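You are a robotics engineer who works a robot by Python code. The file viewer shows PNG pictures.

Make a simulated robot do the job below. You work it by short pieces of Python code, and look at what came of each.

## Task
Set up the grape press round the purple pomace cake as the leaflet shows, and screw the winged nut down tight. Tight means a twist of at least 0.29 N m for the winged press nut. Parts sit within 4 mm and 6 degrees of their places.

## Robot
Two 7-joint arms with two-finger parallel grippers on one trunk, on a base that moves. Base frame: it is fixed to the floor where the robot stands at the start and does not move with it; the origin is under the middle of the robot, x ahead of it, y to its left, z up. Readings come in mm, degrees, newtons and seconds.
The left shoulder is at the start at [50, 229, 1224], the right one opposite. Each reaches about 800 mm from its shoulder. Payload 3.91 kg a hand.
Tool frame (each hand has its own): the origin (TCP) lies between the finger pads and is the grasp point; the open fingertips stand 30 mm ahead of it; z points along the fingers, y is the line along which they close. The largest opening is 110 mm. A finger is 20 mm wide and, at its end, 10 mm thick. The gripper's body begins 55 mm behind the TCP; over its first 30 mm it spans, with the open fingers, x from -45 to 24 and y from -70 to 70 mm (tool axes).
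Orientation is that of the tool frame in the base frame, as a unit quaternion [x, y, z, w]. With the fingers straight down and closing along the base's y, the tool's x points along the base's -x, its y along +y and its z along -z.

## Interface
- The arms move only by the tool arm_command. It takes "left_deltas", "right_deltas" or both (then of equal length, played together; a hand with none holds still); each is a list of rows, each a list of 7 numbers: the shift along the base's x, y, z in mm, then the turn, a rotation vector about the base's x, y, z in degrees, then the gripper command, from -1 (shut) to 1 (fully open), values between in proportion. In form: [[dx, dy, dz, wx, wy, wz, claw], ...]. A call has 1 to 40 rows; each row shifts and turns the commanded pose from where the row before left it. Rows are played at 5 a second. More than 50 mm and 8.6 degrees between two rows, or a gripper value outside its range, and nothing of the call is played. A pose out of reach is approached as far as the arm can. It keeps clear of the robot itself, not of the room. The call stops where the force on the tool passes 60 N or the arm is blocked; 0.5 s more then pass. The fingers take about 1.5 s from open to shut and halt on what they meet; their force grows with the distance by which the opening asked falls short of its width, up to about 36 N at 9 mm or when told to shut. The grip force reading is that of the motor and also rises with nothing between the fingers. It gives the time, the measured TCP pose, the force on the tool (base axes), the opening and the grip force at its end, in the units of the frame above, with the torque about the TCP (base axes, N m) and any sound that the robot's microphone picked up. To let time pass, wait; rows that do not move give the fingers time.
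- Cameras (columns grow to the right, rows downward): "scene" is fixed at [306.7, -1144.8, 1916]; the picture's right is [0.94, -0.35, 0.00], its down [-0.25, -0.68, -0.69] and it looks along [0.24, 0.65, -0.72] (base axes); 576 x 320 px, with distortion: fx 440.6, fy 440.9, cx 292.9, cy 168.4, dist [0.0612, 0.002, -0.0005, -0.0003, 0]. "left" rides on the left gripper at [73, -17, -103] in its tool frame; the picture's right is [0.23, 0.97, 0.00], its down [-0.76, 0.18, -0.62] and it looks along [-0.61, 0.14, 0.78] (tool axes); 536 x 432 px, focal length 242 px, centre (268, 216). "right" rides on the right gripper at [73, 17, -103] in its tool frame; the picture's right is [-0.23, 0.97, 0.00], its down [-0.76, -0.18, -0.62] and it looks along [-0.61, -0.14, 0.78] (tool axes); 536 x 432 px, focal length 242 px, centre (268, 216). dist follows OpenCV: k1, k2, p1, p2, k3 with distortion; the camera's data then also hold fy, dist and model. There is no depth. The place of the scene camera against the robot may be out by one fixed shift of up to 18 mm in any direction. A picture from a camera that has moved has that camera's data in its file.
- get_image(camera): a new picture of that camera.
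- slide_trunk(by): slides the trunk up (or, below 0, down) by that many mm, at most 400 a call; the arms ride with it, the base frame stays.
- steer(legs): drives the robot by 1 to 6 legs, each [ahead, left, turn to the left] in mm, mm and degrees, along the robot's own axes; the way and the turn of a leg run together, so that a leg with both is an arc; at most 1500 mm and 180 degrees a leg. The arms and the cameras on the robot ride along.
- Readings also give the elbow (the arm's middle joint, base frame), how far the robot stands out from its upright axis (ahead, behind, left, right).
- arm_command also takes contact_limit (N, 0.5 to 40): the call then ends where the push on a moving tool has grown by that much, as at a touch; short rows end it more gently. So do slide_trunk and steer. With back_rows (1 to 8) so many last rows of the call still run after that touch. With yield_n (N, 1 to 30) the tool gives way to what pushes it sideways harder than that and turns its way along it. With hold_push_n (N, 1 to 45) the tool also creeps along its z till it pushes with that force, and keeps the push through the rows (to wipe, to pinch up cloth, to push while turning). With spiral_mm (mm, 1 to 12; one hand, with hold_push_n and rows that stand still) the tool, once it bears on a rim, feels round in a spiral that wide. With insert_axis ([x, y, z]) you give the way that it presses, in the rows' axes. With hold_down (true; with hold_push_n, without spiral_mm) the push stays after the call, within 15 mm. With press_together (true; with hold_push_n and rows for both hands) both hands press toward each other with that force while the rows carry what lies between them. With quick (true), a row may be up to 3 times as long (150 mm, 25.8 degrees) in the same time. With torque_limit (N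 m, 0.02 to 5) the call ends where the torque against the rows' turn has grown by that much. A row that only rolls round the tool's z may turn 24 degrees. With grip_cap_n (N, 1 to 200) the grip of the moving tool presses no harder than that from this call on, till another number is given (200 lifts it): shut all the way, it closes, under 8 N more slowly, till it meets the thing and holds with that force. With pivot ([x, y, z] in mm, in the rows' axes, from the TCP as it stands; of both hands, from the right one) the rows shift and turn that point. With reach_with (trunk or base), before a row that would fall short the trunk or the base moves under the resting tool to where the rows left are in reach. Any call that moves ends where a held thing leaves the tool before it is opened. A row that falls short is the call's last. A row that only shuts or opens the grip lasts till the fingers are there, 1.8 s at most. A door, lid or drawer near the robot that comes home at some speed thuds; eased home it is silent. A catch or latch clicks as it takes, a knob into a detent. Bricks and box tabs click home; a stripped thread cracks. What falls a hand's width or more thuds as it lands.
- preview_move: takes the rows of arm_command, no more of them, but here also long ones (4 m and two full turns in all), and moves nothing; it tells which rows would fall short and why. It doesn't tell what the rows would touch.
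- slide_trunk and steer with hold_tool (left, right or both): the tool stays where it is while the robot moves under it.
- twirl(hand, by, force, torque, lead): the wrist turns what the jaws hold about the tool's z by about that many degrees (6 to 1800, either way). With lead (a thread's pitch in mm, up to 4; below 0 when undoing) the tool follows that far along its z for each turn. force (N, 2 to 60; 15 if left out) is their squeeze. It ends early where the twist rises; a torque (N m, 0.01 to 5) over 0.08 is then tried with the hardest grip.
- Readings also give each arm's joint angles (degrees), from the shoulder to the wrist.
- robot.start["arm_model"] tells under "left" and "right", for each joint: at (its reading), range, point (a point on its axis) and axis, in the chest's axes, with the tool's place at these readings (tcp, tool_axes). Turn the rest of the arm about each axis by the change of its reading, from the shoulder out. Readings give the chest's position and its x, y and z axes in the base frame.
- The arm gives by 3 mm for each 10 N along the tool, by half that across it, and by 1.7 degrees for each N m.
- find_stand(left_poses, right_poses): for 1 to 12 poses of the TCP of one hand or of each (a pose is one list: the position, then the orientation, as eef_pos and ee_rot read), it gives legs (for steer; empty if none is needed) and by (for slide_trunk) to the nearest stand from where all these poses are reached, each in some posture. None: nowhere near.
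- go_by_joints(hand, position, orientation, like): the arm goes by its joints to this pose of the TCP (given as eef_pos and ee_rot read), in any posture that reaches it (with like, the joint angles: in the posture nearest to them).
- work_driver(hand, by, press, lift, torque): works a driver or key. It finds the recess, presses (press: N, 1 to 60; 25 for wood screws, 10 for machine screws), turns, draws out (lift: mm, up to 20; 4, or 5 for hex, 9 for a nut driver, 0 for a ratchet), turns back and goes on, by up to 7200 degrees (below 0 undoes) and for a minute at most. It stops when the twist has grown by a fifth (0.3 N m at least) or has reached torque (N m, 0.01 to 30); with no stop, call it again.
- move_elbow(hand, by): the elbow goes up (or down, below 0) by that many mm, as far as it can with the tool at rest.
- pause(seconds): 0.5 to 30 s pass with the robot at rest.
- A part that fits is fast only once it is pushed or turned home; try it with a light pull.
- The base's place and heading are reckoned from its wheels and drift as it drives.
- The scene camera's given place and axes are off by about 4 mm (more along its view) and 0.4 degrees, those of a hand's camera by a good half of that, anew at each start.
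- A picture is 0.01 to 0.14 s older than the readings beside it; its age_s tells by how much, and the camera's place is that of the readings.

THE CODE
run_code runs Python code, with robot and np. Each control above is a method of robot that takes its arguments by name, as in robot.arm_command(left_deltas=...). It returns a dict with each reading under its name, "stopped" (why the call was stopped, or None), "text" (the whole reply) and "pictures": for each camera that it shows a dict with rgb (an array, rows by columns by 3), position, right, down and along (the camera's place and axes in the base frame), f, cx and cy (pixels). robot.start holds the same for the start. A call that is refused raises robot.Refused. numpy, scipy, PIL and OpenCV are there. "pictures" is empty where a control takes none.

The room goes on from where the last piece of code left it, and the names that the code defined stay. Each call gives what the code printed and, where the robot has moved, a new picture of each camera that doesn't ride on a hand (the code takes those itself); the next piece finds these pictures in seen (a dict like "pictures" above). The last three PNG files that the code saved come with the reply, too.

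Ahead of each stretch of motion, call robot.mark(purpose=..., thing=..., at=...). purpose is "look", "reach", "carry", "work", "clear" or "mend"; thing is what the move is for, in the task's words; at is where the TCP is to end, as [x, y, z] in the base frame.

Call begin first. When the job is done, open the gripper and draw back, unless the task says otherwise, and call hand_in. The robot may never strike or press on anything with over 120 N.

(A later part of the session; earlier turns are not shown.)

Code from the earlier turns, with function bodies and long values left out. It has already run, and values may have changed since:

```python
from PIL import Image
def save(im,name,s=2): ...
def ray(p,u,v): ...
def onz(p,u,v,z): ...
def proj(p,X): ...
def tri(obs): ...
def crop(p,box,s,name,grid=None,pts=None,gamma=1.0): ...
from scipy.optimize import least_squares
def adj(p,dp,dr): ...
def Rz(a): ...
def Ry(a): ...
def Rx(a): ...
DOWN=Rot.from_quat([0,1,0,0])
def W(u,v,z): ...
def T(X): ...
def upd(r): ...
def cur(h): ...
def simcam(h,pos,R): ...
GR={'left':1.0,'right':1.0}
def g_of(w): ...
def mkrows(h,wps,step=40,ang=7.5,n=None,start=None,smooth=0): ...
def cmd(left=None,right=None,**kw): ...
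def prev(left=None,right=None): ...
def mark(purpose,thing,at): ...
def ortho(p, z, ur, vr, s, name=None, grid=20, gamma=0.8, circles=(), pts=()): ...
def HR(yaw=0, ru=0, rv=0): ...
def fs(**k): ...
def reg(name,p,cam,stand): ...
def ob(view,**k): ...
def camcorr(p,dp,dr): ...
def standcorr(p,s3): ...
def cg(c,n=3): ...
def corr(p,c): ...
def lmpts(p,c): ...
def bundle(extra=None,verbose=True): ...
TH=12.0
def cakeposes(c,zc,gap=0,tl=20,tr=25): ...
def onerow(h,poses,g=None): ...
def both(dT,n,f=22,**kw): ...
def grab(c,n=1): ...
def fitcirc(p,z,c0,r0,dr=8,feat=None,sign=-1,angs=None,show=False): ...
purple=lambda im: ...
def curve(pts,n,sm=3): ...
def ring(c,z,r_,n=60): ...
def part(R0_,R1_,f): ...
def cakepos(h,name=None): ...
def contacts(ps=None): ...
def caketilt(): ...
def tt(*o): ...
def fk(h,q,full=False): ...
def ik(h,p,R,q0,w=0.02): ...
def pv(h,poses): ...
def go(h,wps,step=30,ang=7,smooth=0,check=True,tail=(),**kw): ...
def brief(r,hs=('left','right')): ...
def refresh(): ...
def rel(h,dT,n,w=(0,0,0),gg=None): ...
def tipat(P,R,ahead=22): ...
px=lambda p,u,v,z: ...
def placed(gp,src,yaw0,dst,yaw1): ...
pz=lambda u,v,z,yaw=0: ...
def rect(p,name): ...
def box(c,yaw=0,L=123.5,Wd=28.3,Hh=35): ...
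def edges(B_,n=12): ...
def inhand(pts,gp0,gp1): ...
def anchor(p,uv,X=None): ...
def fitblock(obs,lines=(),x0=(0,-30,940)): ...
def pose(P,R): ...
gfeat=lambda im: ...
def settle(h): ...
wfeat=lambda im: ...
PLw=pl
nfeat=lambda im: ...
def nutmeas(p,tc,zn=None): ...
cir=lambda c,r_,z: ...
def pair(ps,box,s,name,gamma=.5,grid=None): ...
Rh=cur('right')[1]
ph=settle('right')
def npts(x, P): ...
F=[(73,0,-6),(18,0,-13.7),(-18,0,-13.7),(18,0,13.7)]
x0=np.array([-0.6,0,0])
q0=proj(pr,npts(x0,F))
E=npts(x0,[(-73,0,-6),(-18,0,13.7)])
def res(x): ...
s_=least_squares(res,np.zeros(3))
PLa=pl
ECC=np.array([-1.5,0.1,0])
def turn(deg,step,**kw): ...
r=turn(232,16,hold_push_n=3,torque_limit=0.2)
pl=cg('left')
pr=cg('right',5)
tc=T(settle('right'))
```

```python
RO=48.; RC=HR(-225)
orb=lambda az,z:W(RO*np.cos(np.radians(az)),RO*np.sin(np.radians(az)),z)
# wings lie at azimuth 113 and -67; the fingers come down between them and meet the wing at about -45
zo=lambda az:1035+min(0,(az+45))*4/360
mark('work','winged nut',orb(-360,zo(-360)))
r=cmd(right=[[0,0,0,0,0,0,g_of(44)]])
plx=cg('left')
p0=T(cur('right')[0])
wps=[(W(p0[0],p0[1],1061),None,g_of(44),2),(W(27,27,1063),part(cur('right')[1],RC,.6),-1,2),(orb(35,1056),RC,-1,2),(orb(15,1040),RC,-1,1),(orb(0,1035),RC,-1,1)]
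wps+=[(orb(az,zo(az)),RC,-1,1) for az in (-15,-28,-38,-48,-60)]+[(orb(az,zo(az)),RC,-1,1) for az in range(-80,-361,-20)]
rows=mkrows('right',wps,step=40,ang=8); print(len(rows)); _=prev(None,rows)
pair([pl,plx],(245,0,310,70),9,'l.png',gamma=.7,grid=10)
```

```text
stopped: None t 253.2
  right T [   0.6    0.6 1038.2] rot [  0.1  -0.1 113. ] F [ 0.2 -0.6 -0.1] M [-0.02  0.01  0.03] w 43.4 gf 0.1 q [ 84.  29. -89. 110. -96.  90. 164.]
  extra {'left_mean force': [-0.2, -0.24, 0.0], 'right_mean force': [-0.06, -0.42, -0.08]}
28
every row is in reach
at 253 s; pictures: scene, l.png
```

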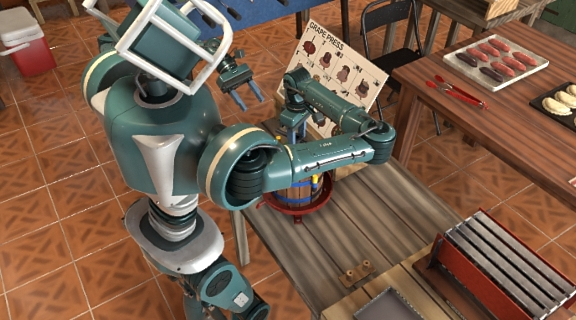

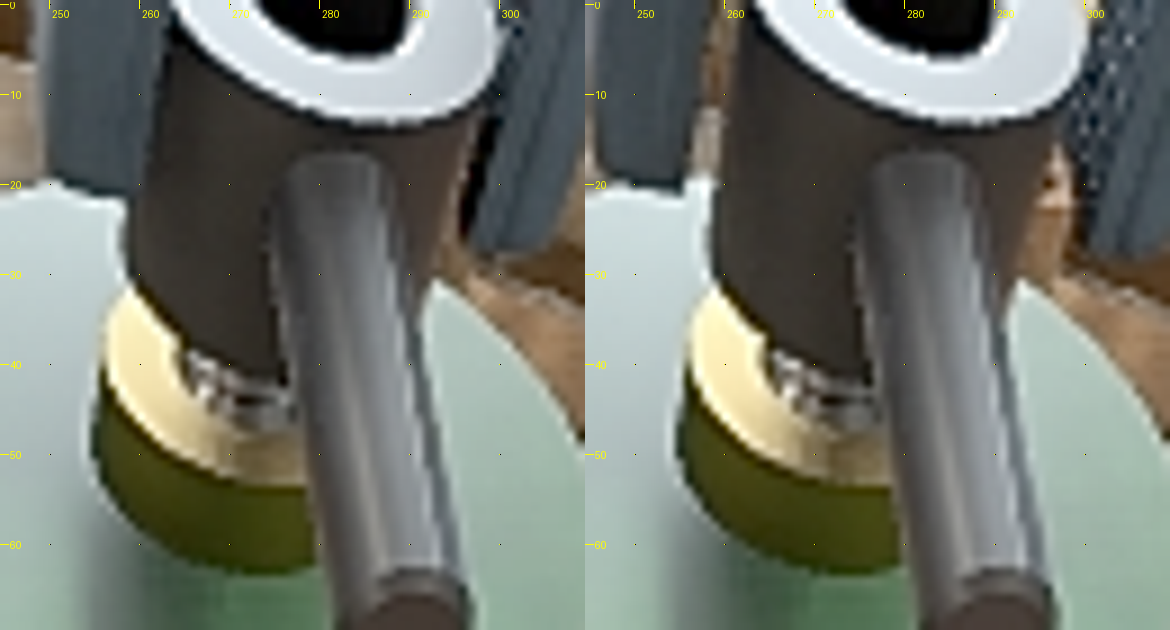

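```python
def axtorque(r,key='right_contact_force'):
    p=np.array(r['right_eef_pos'])-W(0,0,0); F=np.array(r[key]); 
    return (p[0]*F[1]-p[1]*F[0])/1000+r['right_wrist_torque'][2]
r=cmd(right=rows[:13]); print(axtorque(r))
assert r['stopped'] is None and np.linalg.norm(r['right_contact_force'])<5
r=cmd(right=rows[13:]); print(axtorque(r))
PLc=pl; pl=cg('left'); pr=cg('right')
Image.fromarray(pr['rgb']).resize((1072,864)).save('r.png'); pair([PLc,pl],(245,0,310,70),9,'l.png',gamma=.7,grid=10); crop(pl,(180,0,360,130),6,'l2.png',gamma=.7,grid=10)
```

```text
stopped: None t 256.2
  right T [  24.2  -43.6 1033.5] rot [  0.3   0.3 135.4] F [-0.  -0.5  1.1] M [-0.03 -0.01 -0.02] w 0.0 gf 28.1 q [ 83.  37. -88. 111. -96.  90. 135.]
-0.03261833382946818
stopped: None t 259.6
  right T [  48.2   -0.6 1030.6] rot [  0.3   0.1 135.4] F [-0.6 -0.6 -0.1] M [ 0.01 -0.    0.  ] w 0.0 gf 27.8 q [ 83.  29. -88. 100. -96.  90. 132.]
-0.028389942224715158
at 260 s; pictures: scene, r.png, l.png, l2.png
```

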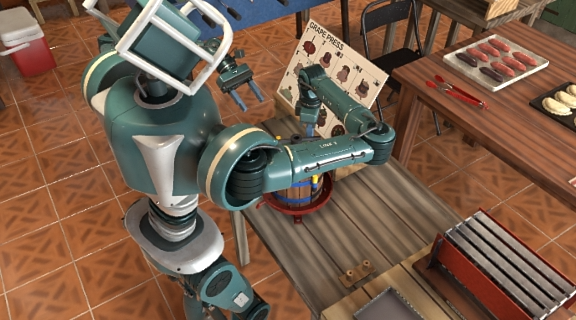

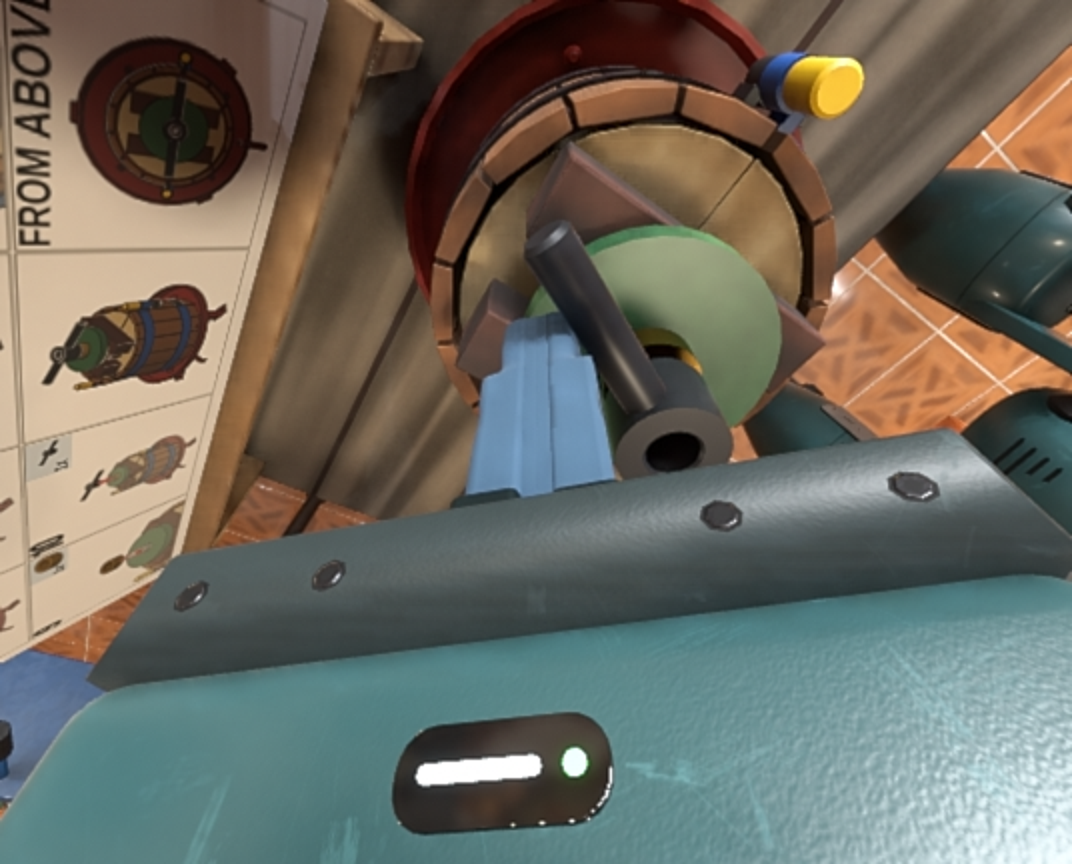

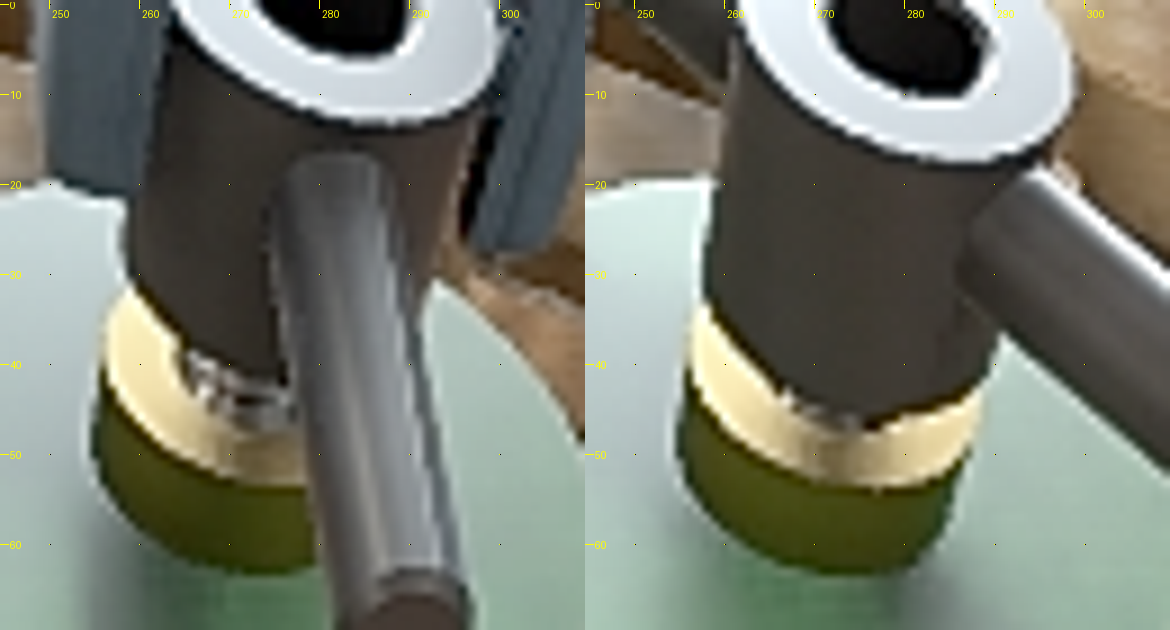

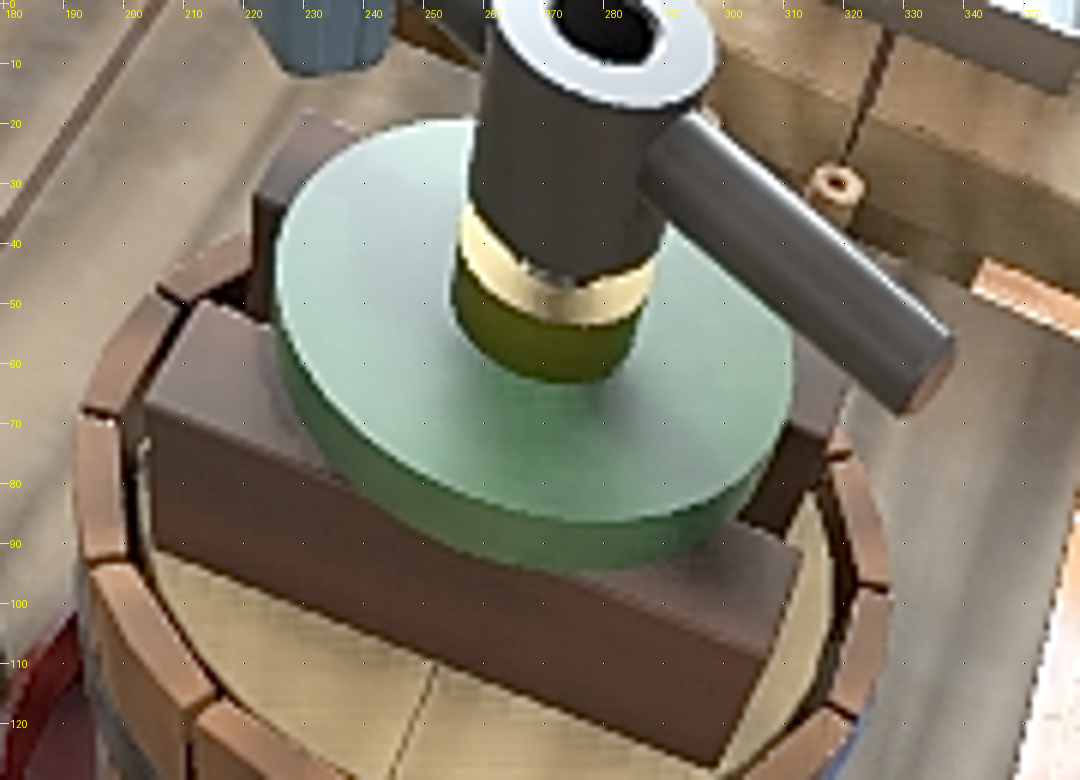

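```python
def gap(p):
    a=p['rgb'].astype(float)[:,272:277,0].mean(1)
    return a[36:58].round().astype(int)
print(gap(PLa));print(gap(pl))
def crank(a0,a1,step,**kw):
    n=int(np.ceil((a0-a1)/step))
    rows=mkrows('right',[(orb(az,zo(az)),RC,-1,1) for az in np.linspace(a0,a1,n+1)[1:]],step=45,ang=8)
    return cmd(right=rows,**kw)
mark('work','winged nut',orb(-810,zo(-810)))
r=crank(-360,-810,20); print(axtorque(r))
PLd=pl; pl=cg('left',5); print(gap(pl))
pair([PLd,pl],(245,0,310,70),9,'l.png',gamma=.7,grid=10); crop(pl,(180,0,360,130),6,'l2.png',gamma=.7,grid=10)
```

```text
[ 27  23  43  78  50  49  76  76  32  72  70  69 102 106 107 107 108  86
  34  41  40  39]
[ 33  34  33  34  34  33  33  33  32  31  43  47 100  95 100 101  96  93
  33  39  38  36]
stopped: None t 264.6
  right T [  -0.2  -49.2 1028.1] rot [ -0.4   0.2 134.8] F [ 0.  -0.3  0.1] M [ 0.02 -0.   -0.02] w 0.0 gf 28.5 q [ 83.  38. -90. 117. -97.  89. 140.]
-0.018206358118714697
[26 26 27 27 27 27 28 28 29 29 30 30 30 32 31  7  7 24 47 42 40 39]
at 265 s; pictures: scene, l.png, l2.png
```

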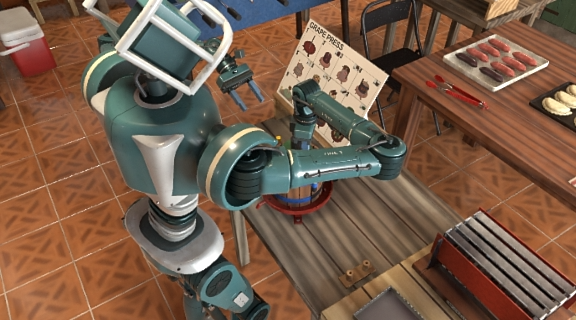

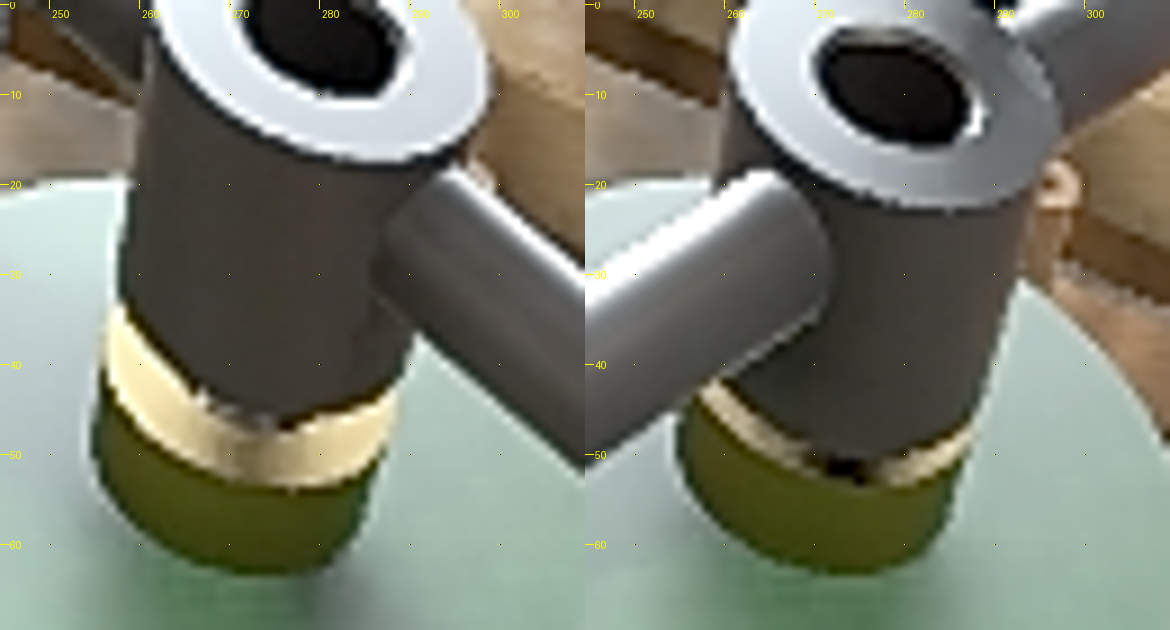

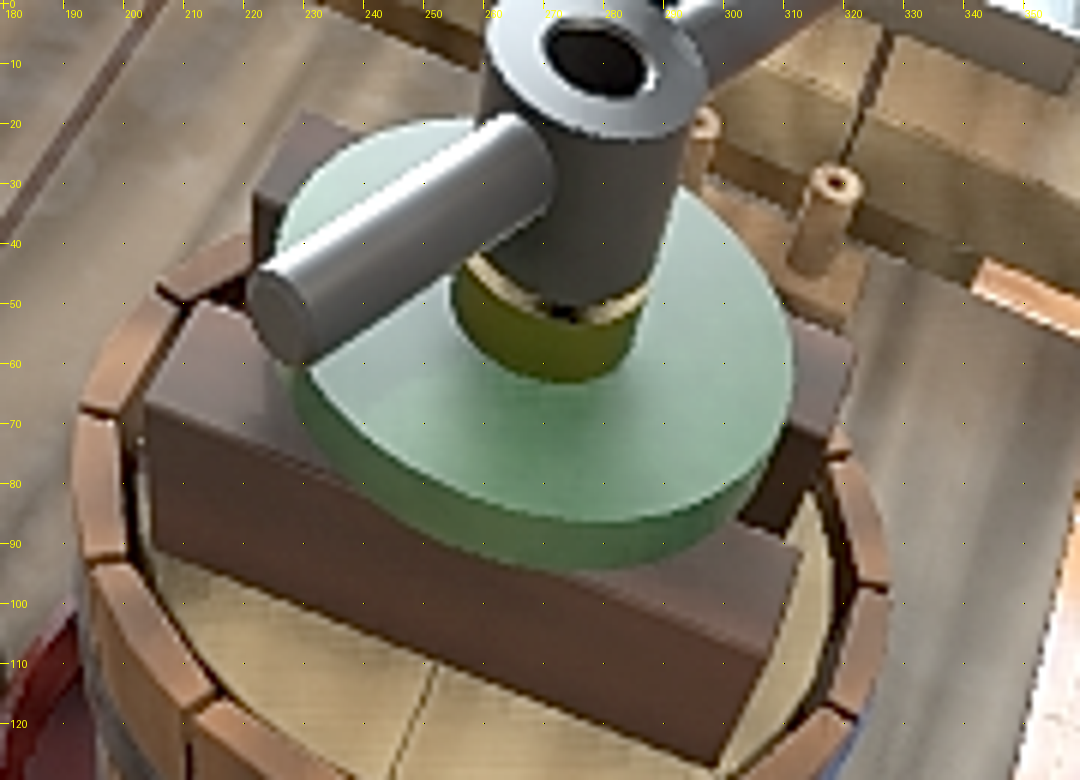

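```python
mark('work','winged nut',orb(-1010,zo(-1010)))
r=crank(-810,-1010,10,contact_limit=3); print(axtorque(r))
PLe=pl; pl=cg('left',5); print(gap(pl))
pair([PLe,pl],(245,0,310,70),9,'l.png',gamma=.7,grid=10)
```

```text
stopped: None t 271.8
  right T [  16.5   46.2 1024.5] rot [  0.3  -0.  135.2] F [-0.8  0.3 -0.7] M [0.02 0.02 0.01] w 0.0 gf 27.5 q [ 82.  20. -89.  99. -97.  90. 139.]
0.049523144276052124
[24 24 25 24 25 25 26 25 26 26 26 26 26 26 26 28 24 13 52 46 42 40]
at 272 s; pictures: scene, l.png
```

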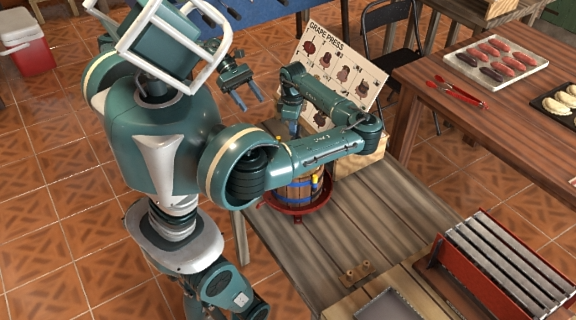

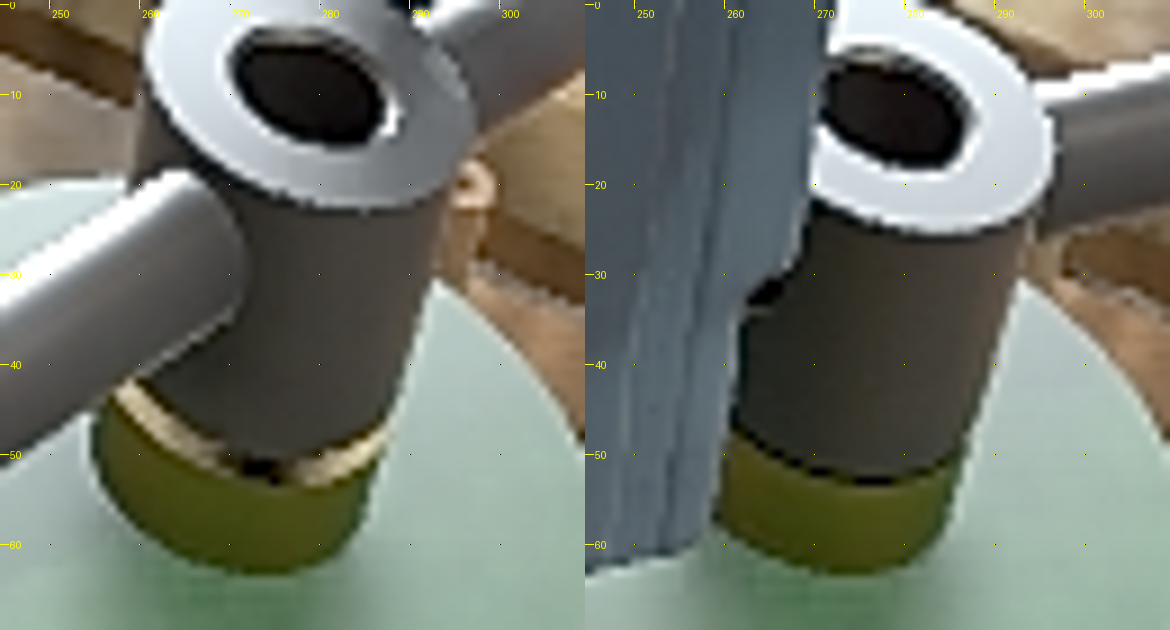

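```python
mark('work','winged nut',orb(-1100,zo(-1100)))
r=crank(-1010,-1130,3,contact_limit=4); print(axtorque(r))
def azof(r): p=T(np.array(r['right_eef_pos'])); return np.degrees(np.arctan2(p[1],p[0])),np.hypot(p[0],p[1])
print(azof(r)); print(r['text'])
PLf=pl; pl=cg('left',5); pr=cg('right',5); print(gap(pl))
pair([PLf,pl],(245,0,310,70),9,'l.png',gamma=.7,grid=10); Image.fromarray(pr['rgb']).resize((1072,864)).save('r.png')
```

```text
stopped: None t 280.2
  right T [  31.7  -35.1 1024.1] rot [ -0.3   0.  134.6] F [ 1.1  0.3 -1.7] M [ 0.04 -0.03 -0.01] w 0.0 gf 28.0 q [ 82.  35. -88. 109. -98.  89. 135.]
0.036845993751039544
(np.float64(-47.91373785043582), np.float64(47.295877198758035))
clock: 280.2
left_eef_pos: [563.2, -30.9, 1052.9]
left_ee_rot: [0.727, -0.49, 0.399, 0.27]
left_contact_force: [0.5, -0.8, 0.8]
left_wrist_torque: [0.02, 0.01, 0.01]
left_grip_width: 59.2
left_grip_force: 0.1
left_joint angles: [61.1, 62.4, -73.2, 105.9, -50.7, 56.9, -73.2]
left_elbow: [207.6, 174.6, 1186.5]
right_eef_pos: [689.3, -256.7, 1024.1]
right_ee_rot: [0.958, -0.287, 0.002, 0.0]
right_contact_force: [1.0, 0.5, -1.7]
right_wrist_torque: [0.05, -0.02, -0.01]
right_grip_width: 0.0
right_grip_force: 28.0
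right_joint angles: [81.5, 35.4, -88.4, 109.0, -97.8, 89.3, 134.8]
right_elbow: [728.0, -555.7, 1220.4]
right joints allow a turn about the tool's z of: [40.0, -300.0]
trunk travel left (down, up): [-480.0, 23.0]
robot x, y, heading: [268.6, -355.6, 28.1]
stands out: [477.0, 295.0, 562.0, 450.0]
chest position: [269.7, -355.4, 1259.0]
chest axes: [[0.8834, 0.4687, -0.0001], [-0.4687, 0.8834, 0.0], [0.0001, 0.0, 1.0]]
stops so far: 1
[ 78  81  87  89  92  94  96  98  99 100 100 101 100 102 101 101 102 102
 102 103 103 104]
at 280 s; pictures: scene, l.png, r.png
```

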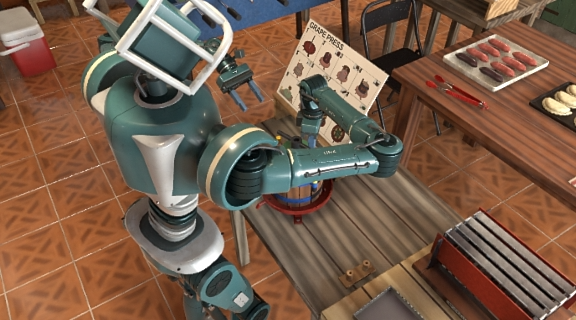

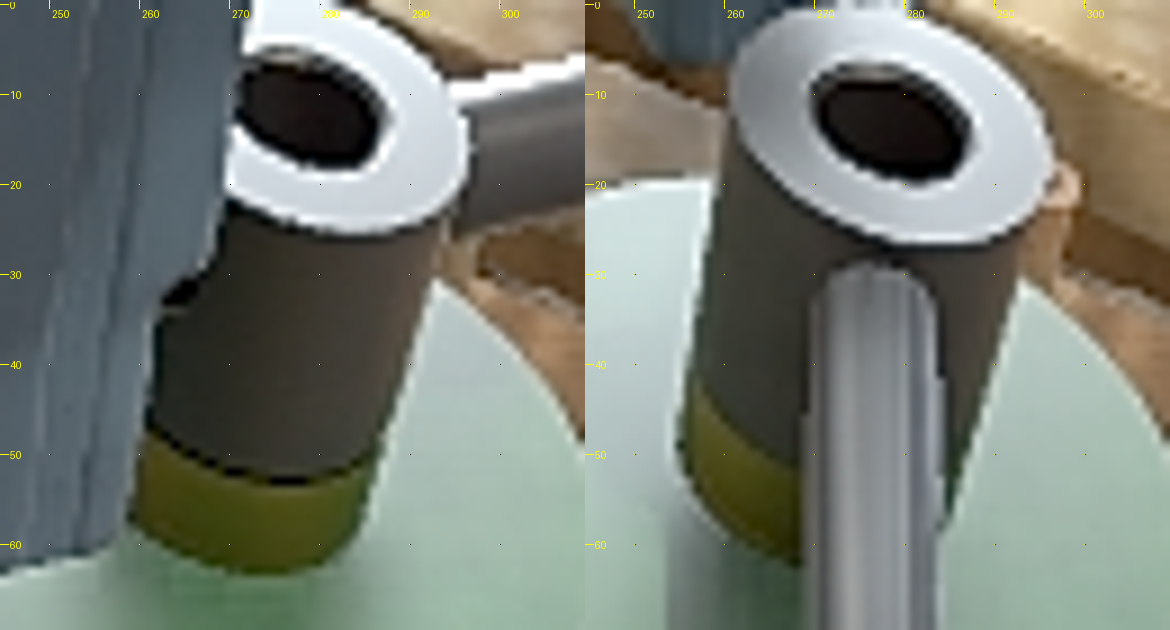

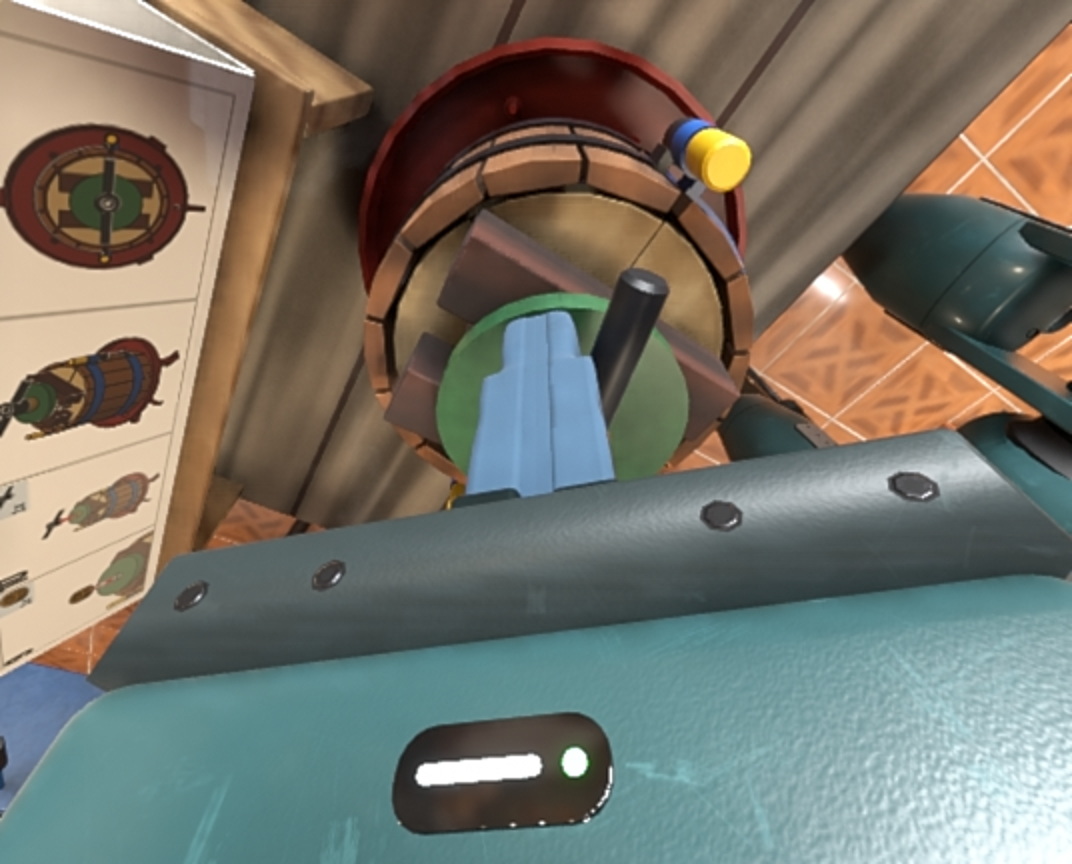

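```python
mark('work','winged nut',orb(-1180,zo(-1180)))
r=crank(-1128,-1228,2.5,contact_limit=4); print(axtorque(r))
print(azof(r))
PLg=pl; pl=cg('left',5); pr=cg('right',5); print(gap(pl))
pair([PLg,pl],(245,0,310,70),9,'l.png',gamma=.7,grid=10); Image.fromarray(pr['rgb']).resize((1072,864)).save('r.png')
```

```text
stopped: stopped in row 20 (right hand): the force on the tool changed by as much as was asked; the commanded pose now lies on the row's line, as far along as the tool got t 284.6
  right T [  -0.2  -50.7 1022.3] rot [  0.1  -0.2 135.1] F [-0.3  0.3  0. ] M [ 0.01 -0.01  0.  ] w 0.0 gf 27.6 q [ 81.  38. -90. 117. -98.  88. 139.]
  extra {'stopped in row 20 (right hand)': "the force on the tool changed by as much as was asked; the commanded pose now lies on the row's line, as far along as the tool got"}
-0.012812840631493233
(np.float64(-90.22601768172842), np.float64(50.70039447578293))
[26 26 26 26 26 26 26 26 27 28 28 29 28 28 27 27 26 23 39 46 43 41]
at 285 s; pictures: scene, l.png, r.png
```

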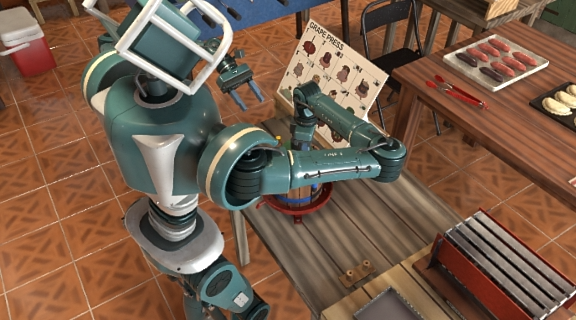

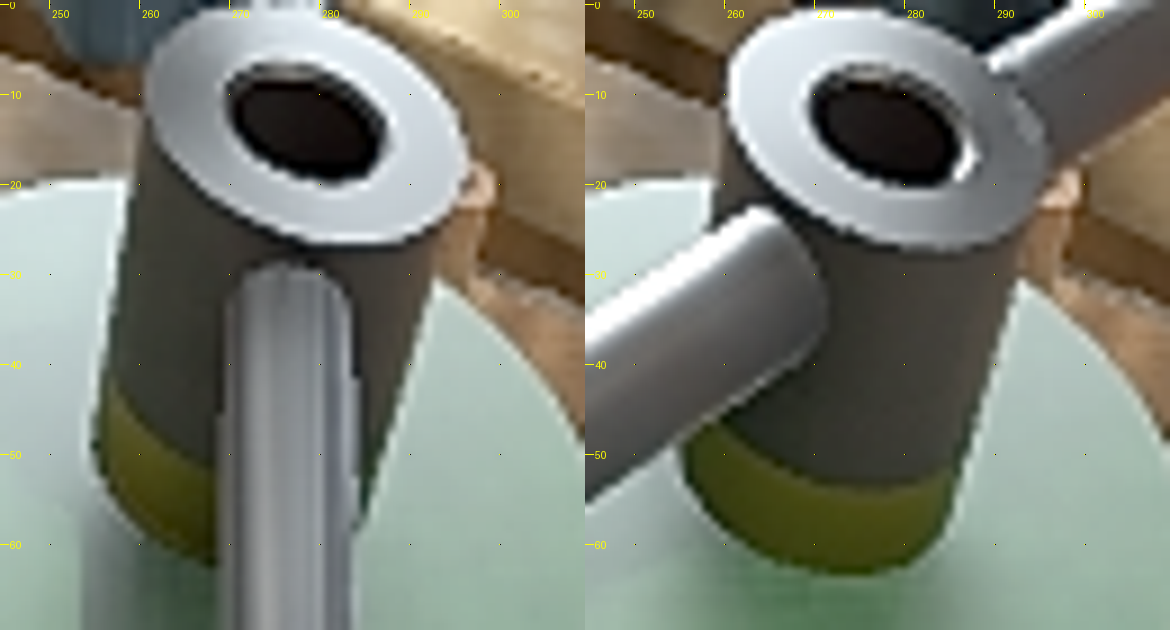

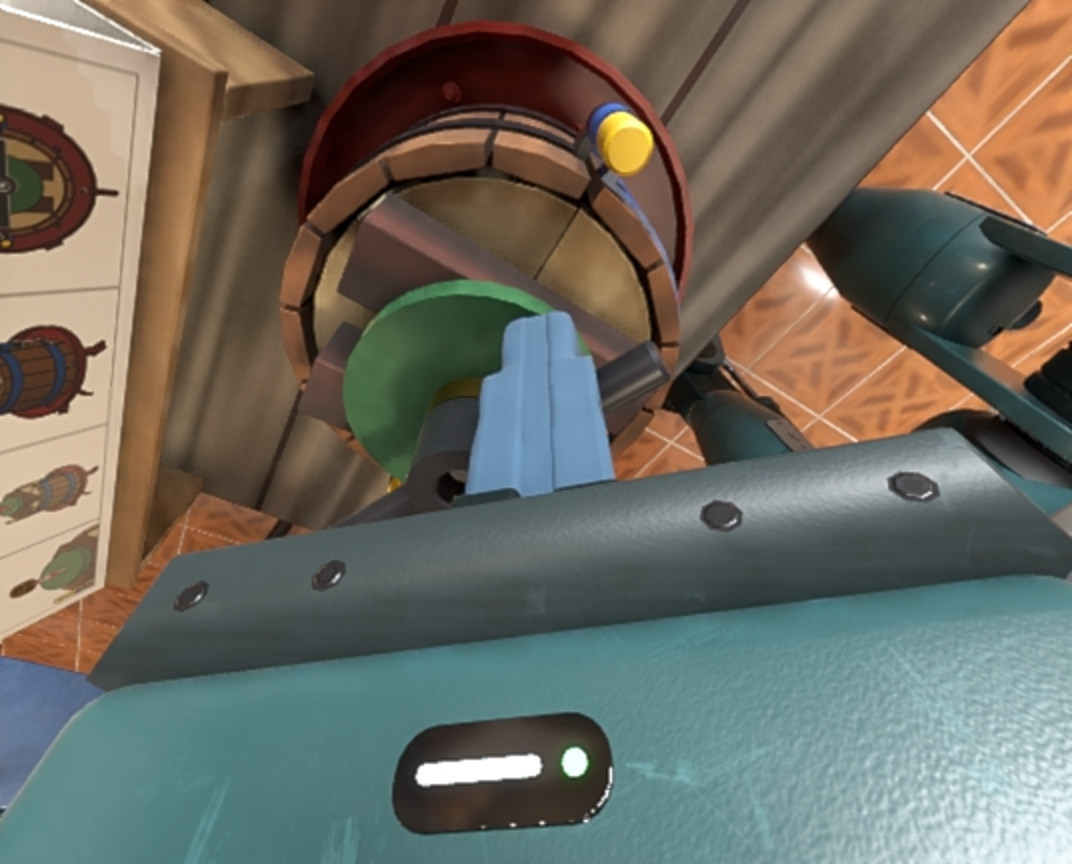

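```python
az=-90.2; RT=50.7
def nudge(da):
    global az
    d=RT*np.array([np.cos(np.radians(az-da))-np.cos(np.radians(az)),np.sin(np.radians(az-da))-np.sin(np.radians(az)),0]); d[2]=-da*4/360
    az-=da
    rows=rel('right',d,2)+[[0,0,0,0,0,0,-1.]]*2
    r=upd(robot.arm_command(right_deltas=rows))
    tq=axtorque(r,'right_mean force')
    print(round(az,1),np.round(azof(r),1),'F',Rz(-TH).apply(r['right_mean force']).round(1),'M',r['right_wrist_torque'],'twist',round(tq,3),r['stopped'],[l for l in r['text'].split('\n') if 'sound' in l or 'heard' in l])
    return tq,r
mark('work','winged nut',orb(-1185,zo(-1185)))
tq0=0; da=2.0
for i in range(8):
    tq,r=nudge(da)
    if tq>0.40 or r['stopped']: break
    if tq0>0.12:
        k=max((tq-tq0)/da,0.02); da=float(np.clip((0.46-tq)/k,1,4))
    tq0=tq
PLh=pl; pl=cg('left',5); pr=cg('right',5)
pair([PLh,pl],(205,0,325,110),5,'l.png',gamma=.7,grid=10)
```

```text
-92.2 [-92.1  49.9] F [ 3.4  0.7 -0. ] M [0.02, -0.06, -0.02] twist 0.15 None []
-94.2 [-93.   50.5] F [ 5.   1.3 -0.3] M [0.03, -0.06, 0.0] twist 0.248 None []
-98.2 [-95.4  49.3] F [ 7.5  2.7 -1. ] M [0.08, -0.16, -0.03] twist 0.328 None []
-102.2 [-99.5  50.9] F [ 8.6  1.4 -0.7] M [0.08, -0.18, -0.03] twist 0.39 None []
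-105.7 [-102.    50.1] F [11.7 -0.6  0. ] M [-0.02, -0.22, -0.04] twist 0.542 None []
at 289 s; pictures: scene, l.png
```

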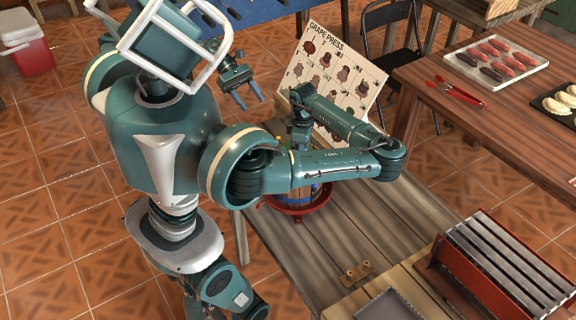

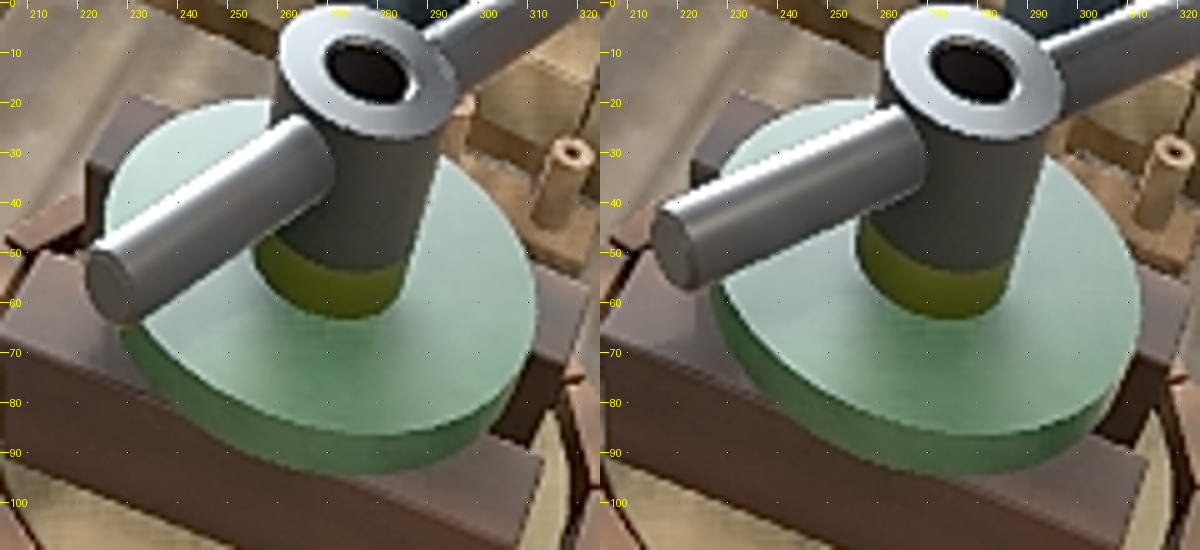

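```python
print(r['text'][-500:])
PLi=pl
R5=Rz(TH)*Rx(45)*Rz(-120)*DOWN
Rr=cur('right')[1]
mark('clear','winged nut',W(20,-235,1100))
r=go('right',[(W(4,-54,1023),Rr,-1,2),(W(10,-70,1065),Rr,-1,2),(W(15,-140,1095),part(Rr,R5,0.4),0),(W(20,-235,1100),R5,1)],ang=8,tail=[1])
pl=cg('left',5); pr=cg('right',5)
pair([PLi,pl],(205,0,325,110),5,'l.png',gamma=.7,grid=10)
Image.fromarray(pl['rgb']).resize((1072,864)).save('l2.png'); Image.fromarray(pr['rgb']).resize((1072,864)).save('r.png')
```

```text
0.22, -0.04]
right_grip_width: 0.0
right_grip_force: 28.4
right_joint angles: [81.3, 38.1, -89.7, 119.2, -99.2, 88.9, 142.3]
right_elbow: [728.5, -569.2, 1221.0]
right joints allow a turn about the tool's z of: [30.0, -310.0]
trunk travel left (down, up): [-480.0, 23.0]
robot x, y, heading: [268.7, -355.6, 28.2]
stands out: [478.0, 295.0, 562.0, 462.0]
chest position: [270.9, -355.2, 1259.5]
chest axes: [[0.8834, 0.4687, -0.0013], [-0.4687, 0.8834, 0.0005], [0.0013, 0.0002, 1.0]]
stops so far: 1
stopped: None t 293.1
  right T [  15.3 -233.9 1101.7] rot [  27.    45.6 -112.5] F [ 0.5 -0.3 -0.3] M [ 0.02 -0.02  0.  ] w 109.7 gf 0.0 q [ 75.  97. -81. 123. -54.  57. -31.]
  elbow [-221. -554. 1270.] chest z 1260.4
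at 293 s; pictures: scene, l.png, l2.png, r.png
```

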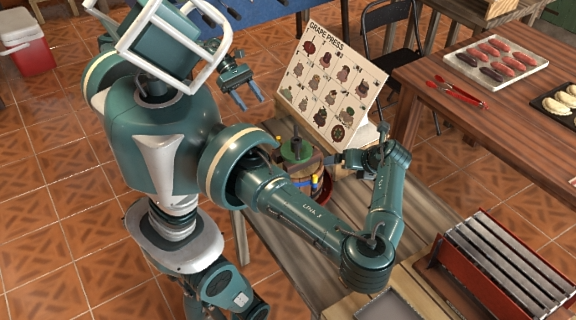

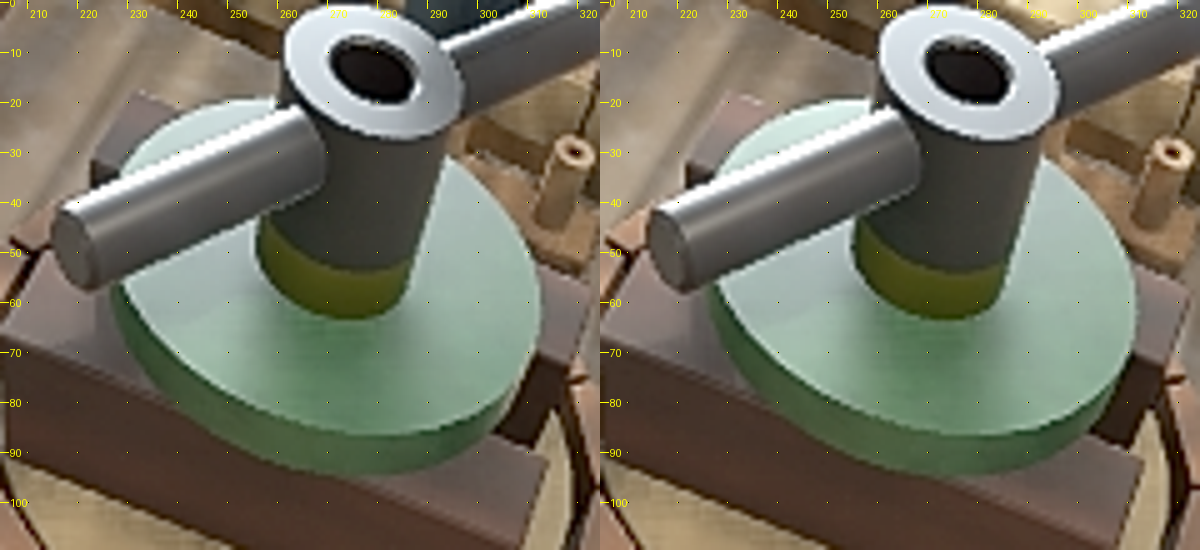

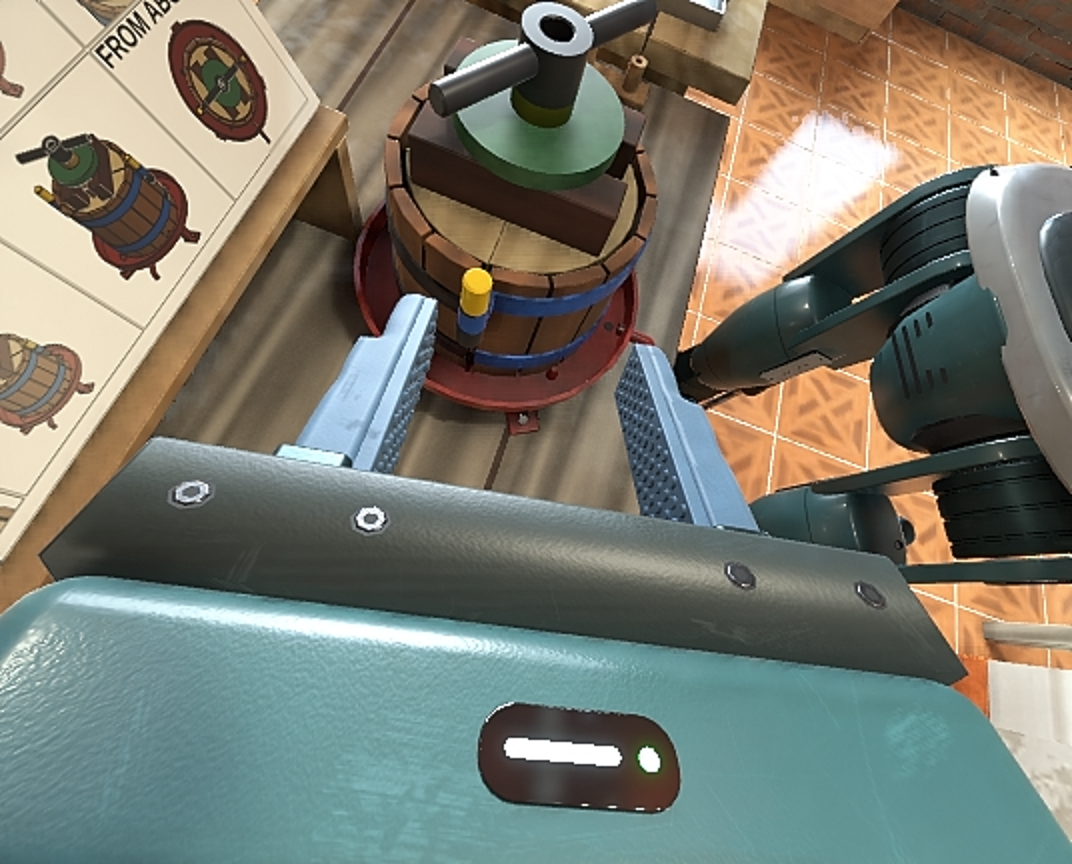

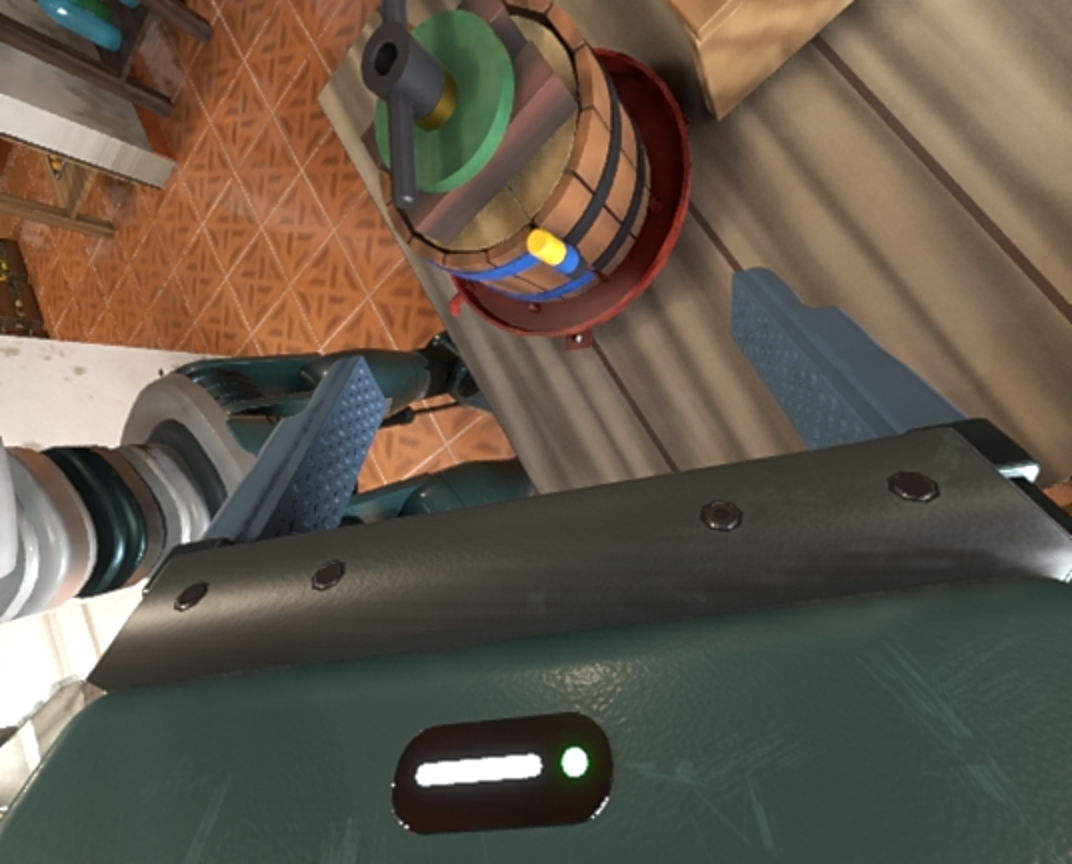

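```python
for nm,p,uv in (('touch',PLh,(227,57)),('end',pl,(218.7,49.2))):
    X=T(onz(p,*uv,1003.5)); print(nm,X,np.degrees(np.arctan2(X[1],X[0])).round(1))
pair([PLw,pl],(170,0,340,220),3,'l.png',gamma=.7)
s0=robot.start['pictures']['scene']; ps=grab('scene',3)
im=Image.new('RGB',(1152,1280)); im.paste(Image.fromarray(s0['rgb']).resize((1152,640),Image.BICUBIC),(0,0)); im.paste(Image.fromarray(ps['rgb']).resize((1152,640),Image.BICUBIC),(0,640)); im.save('s.png')
crop(pl,(0,0,160,150),6,'leaf.png',gamma=.7)
```

```text
touch [  27.6   68.2 1003.5] 68.0
end [  36.8   62.4 1003.5] 59.5
at 293 s; pictures: l.png, s.png, leaf.png
```

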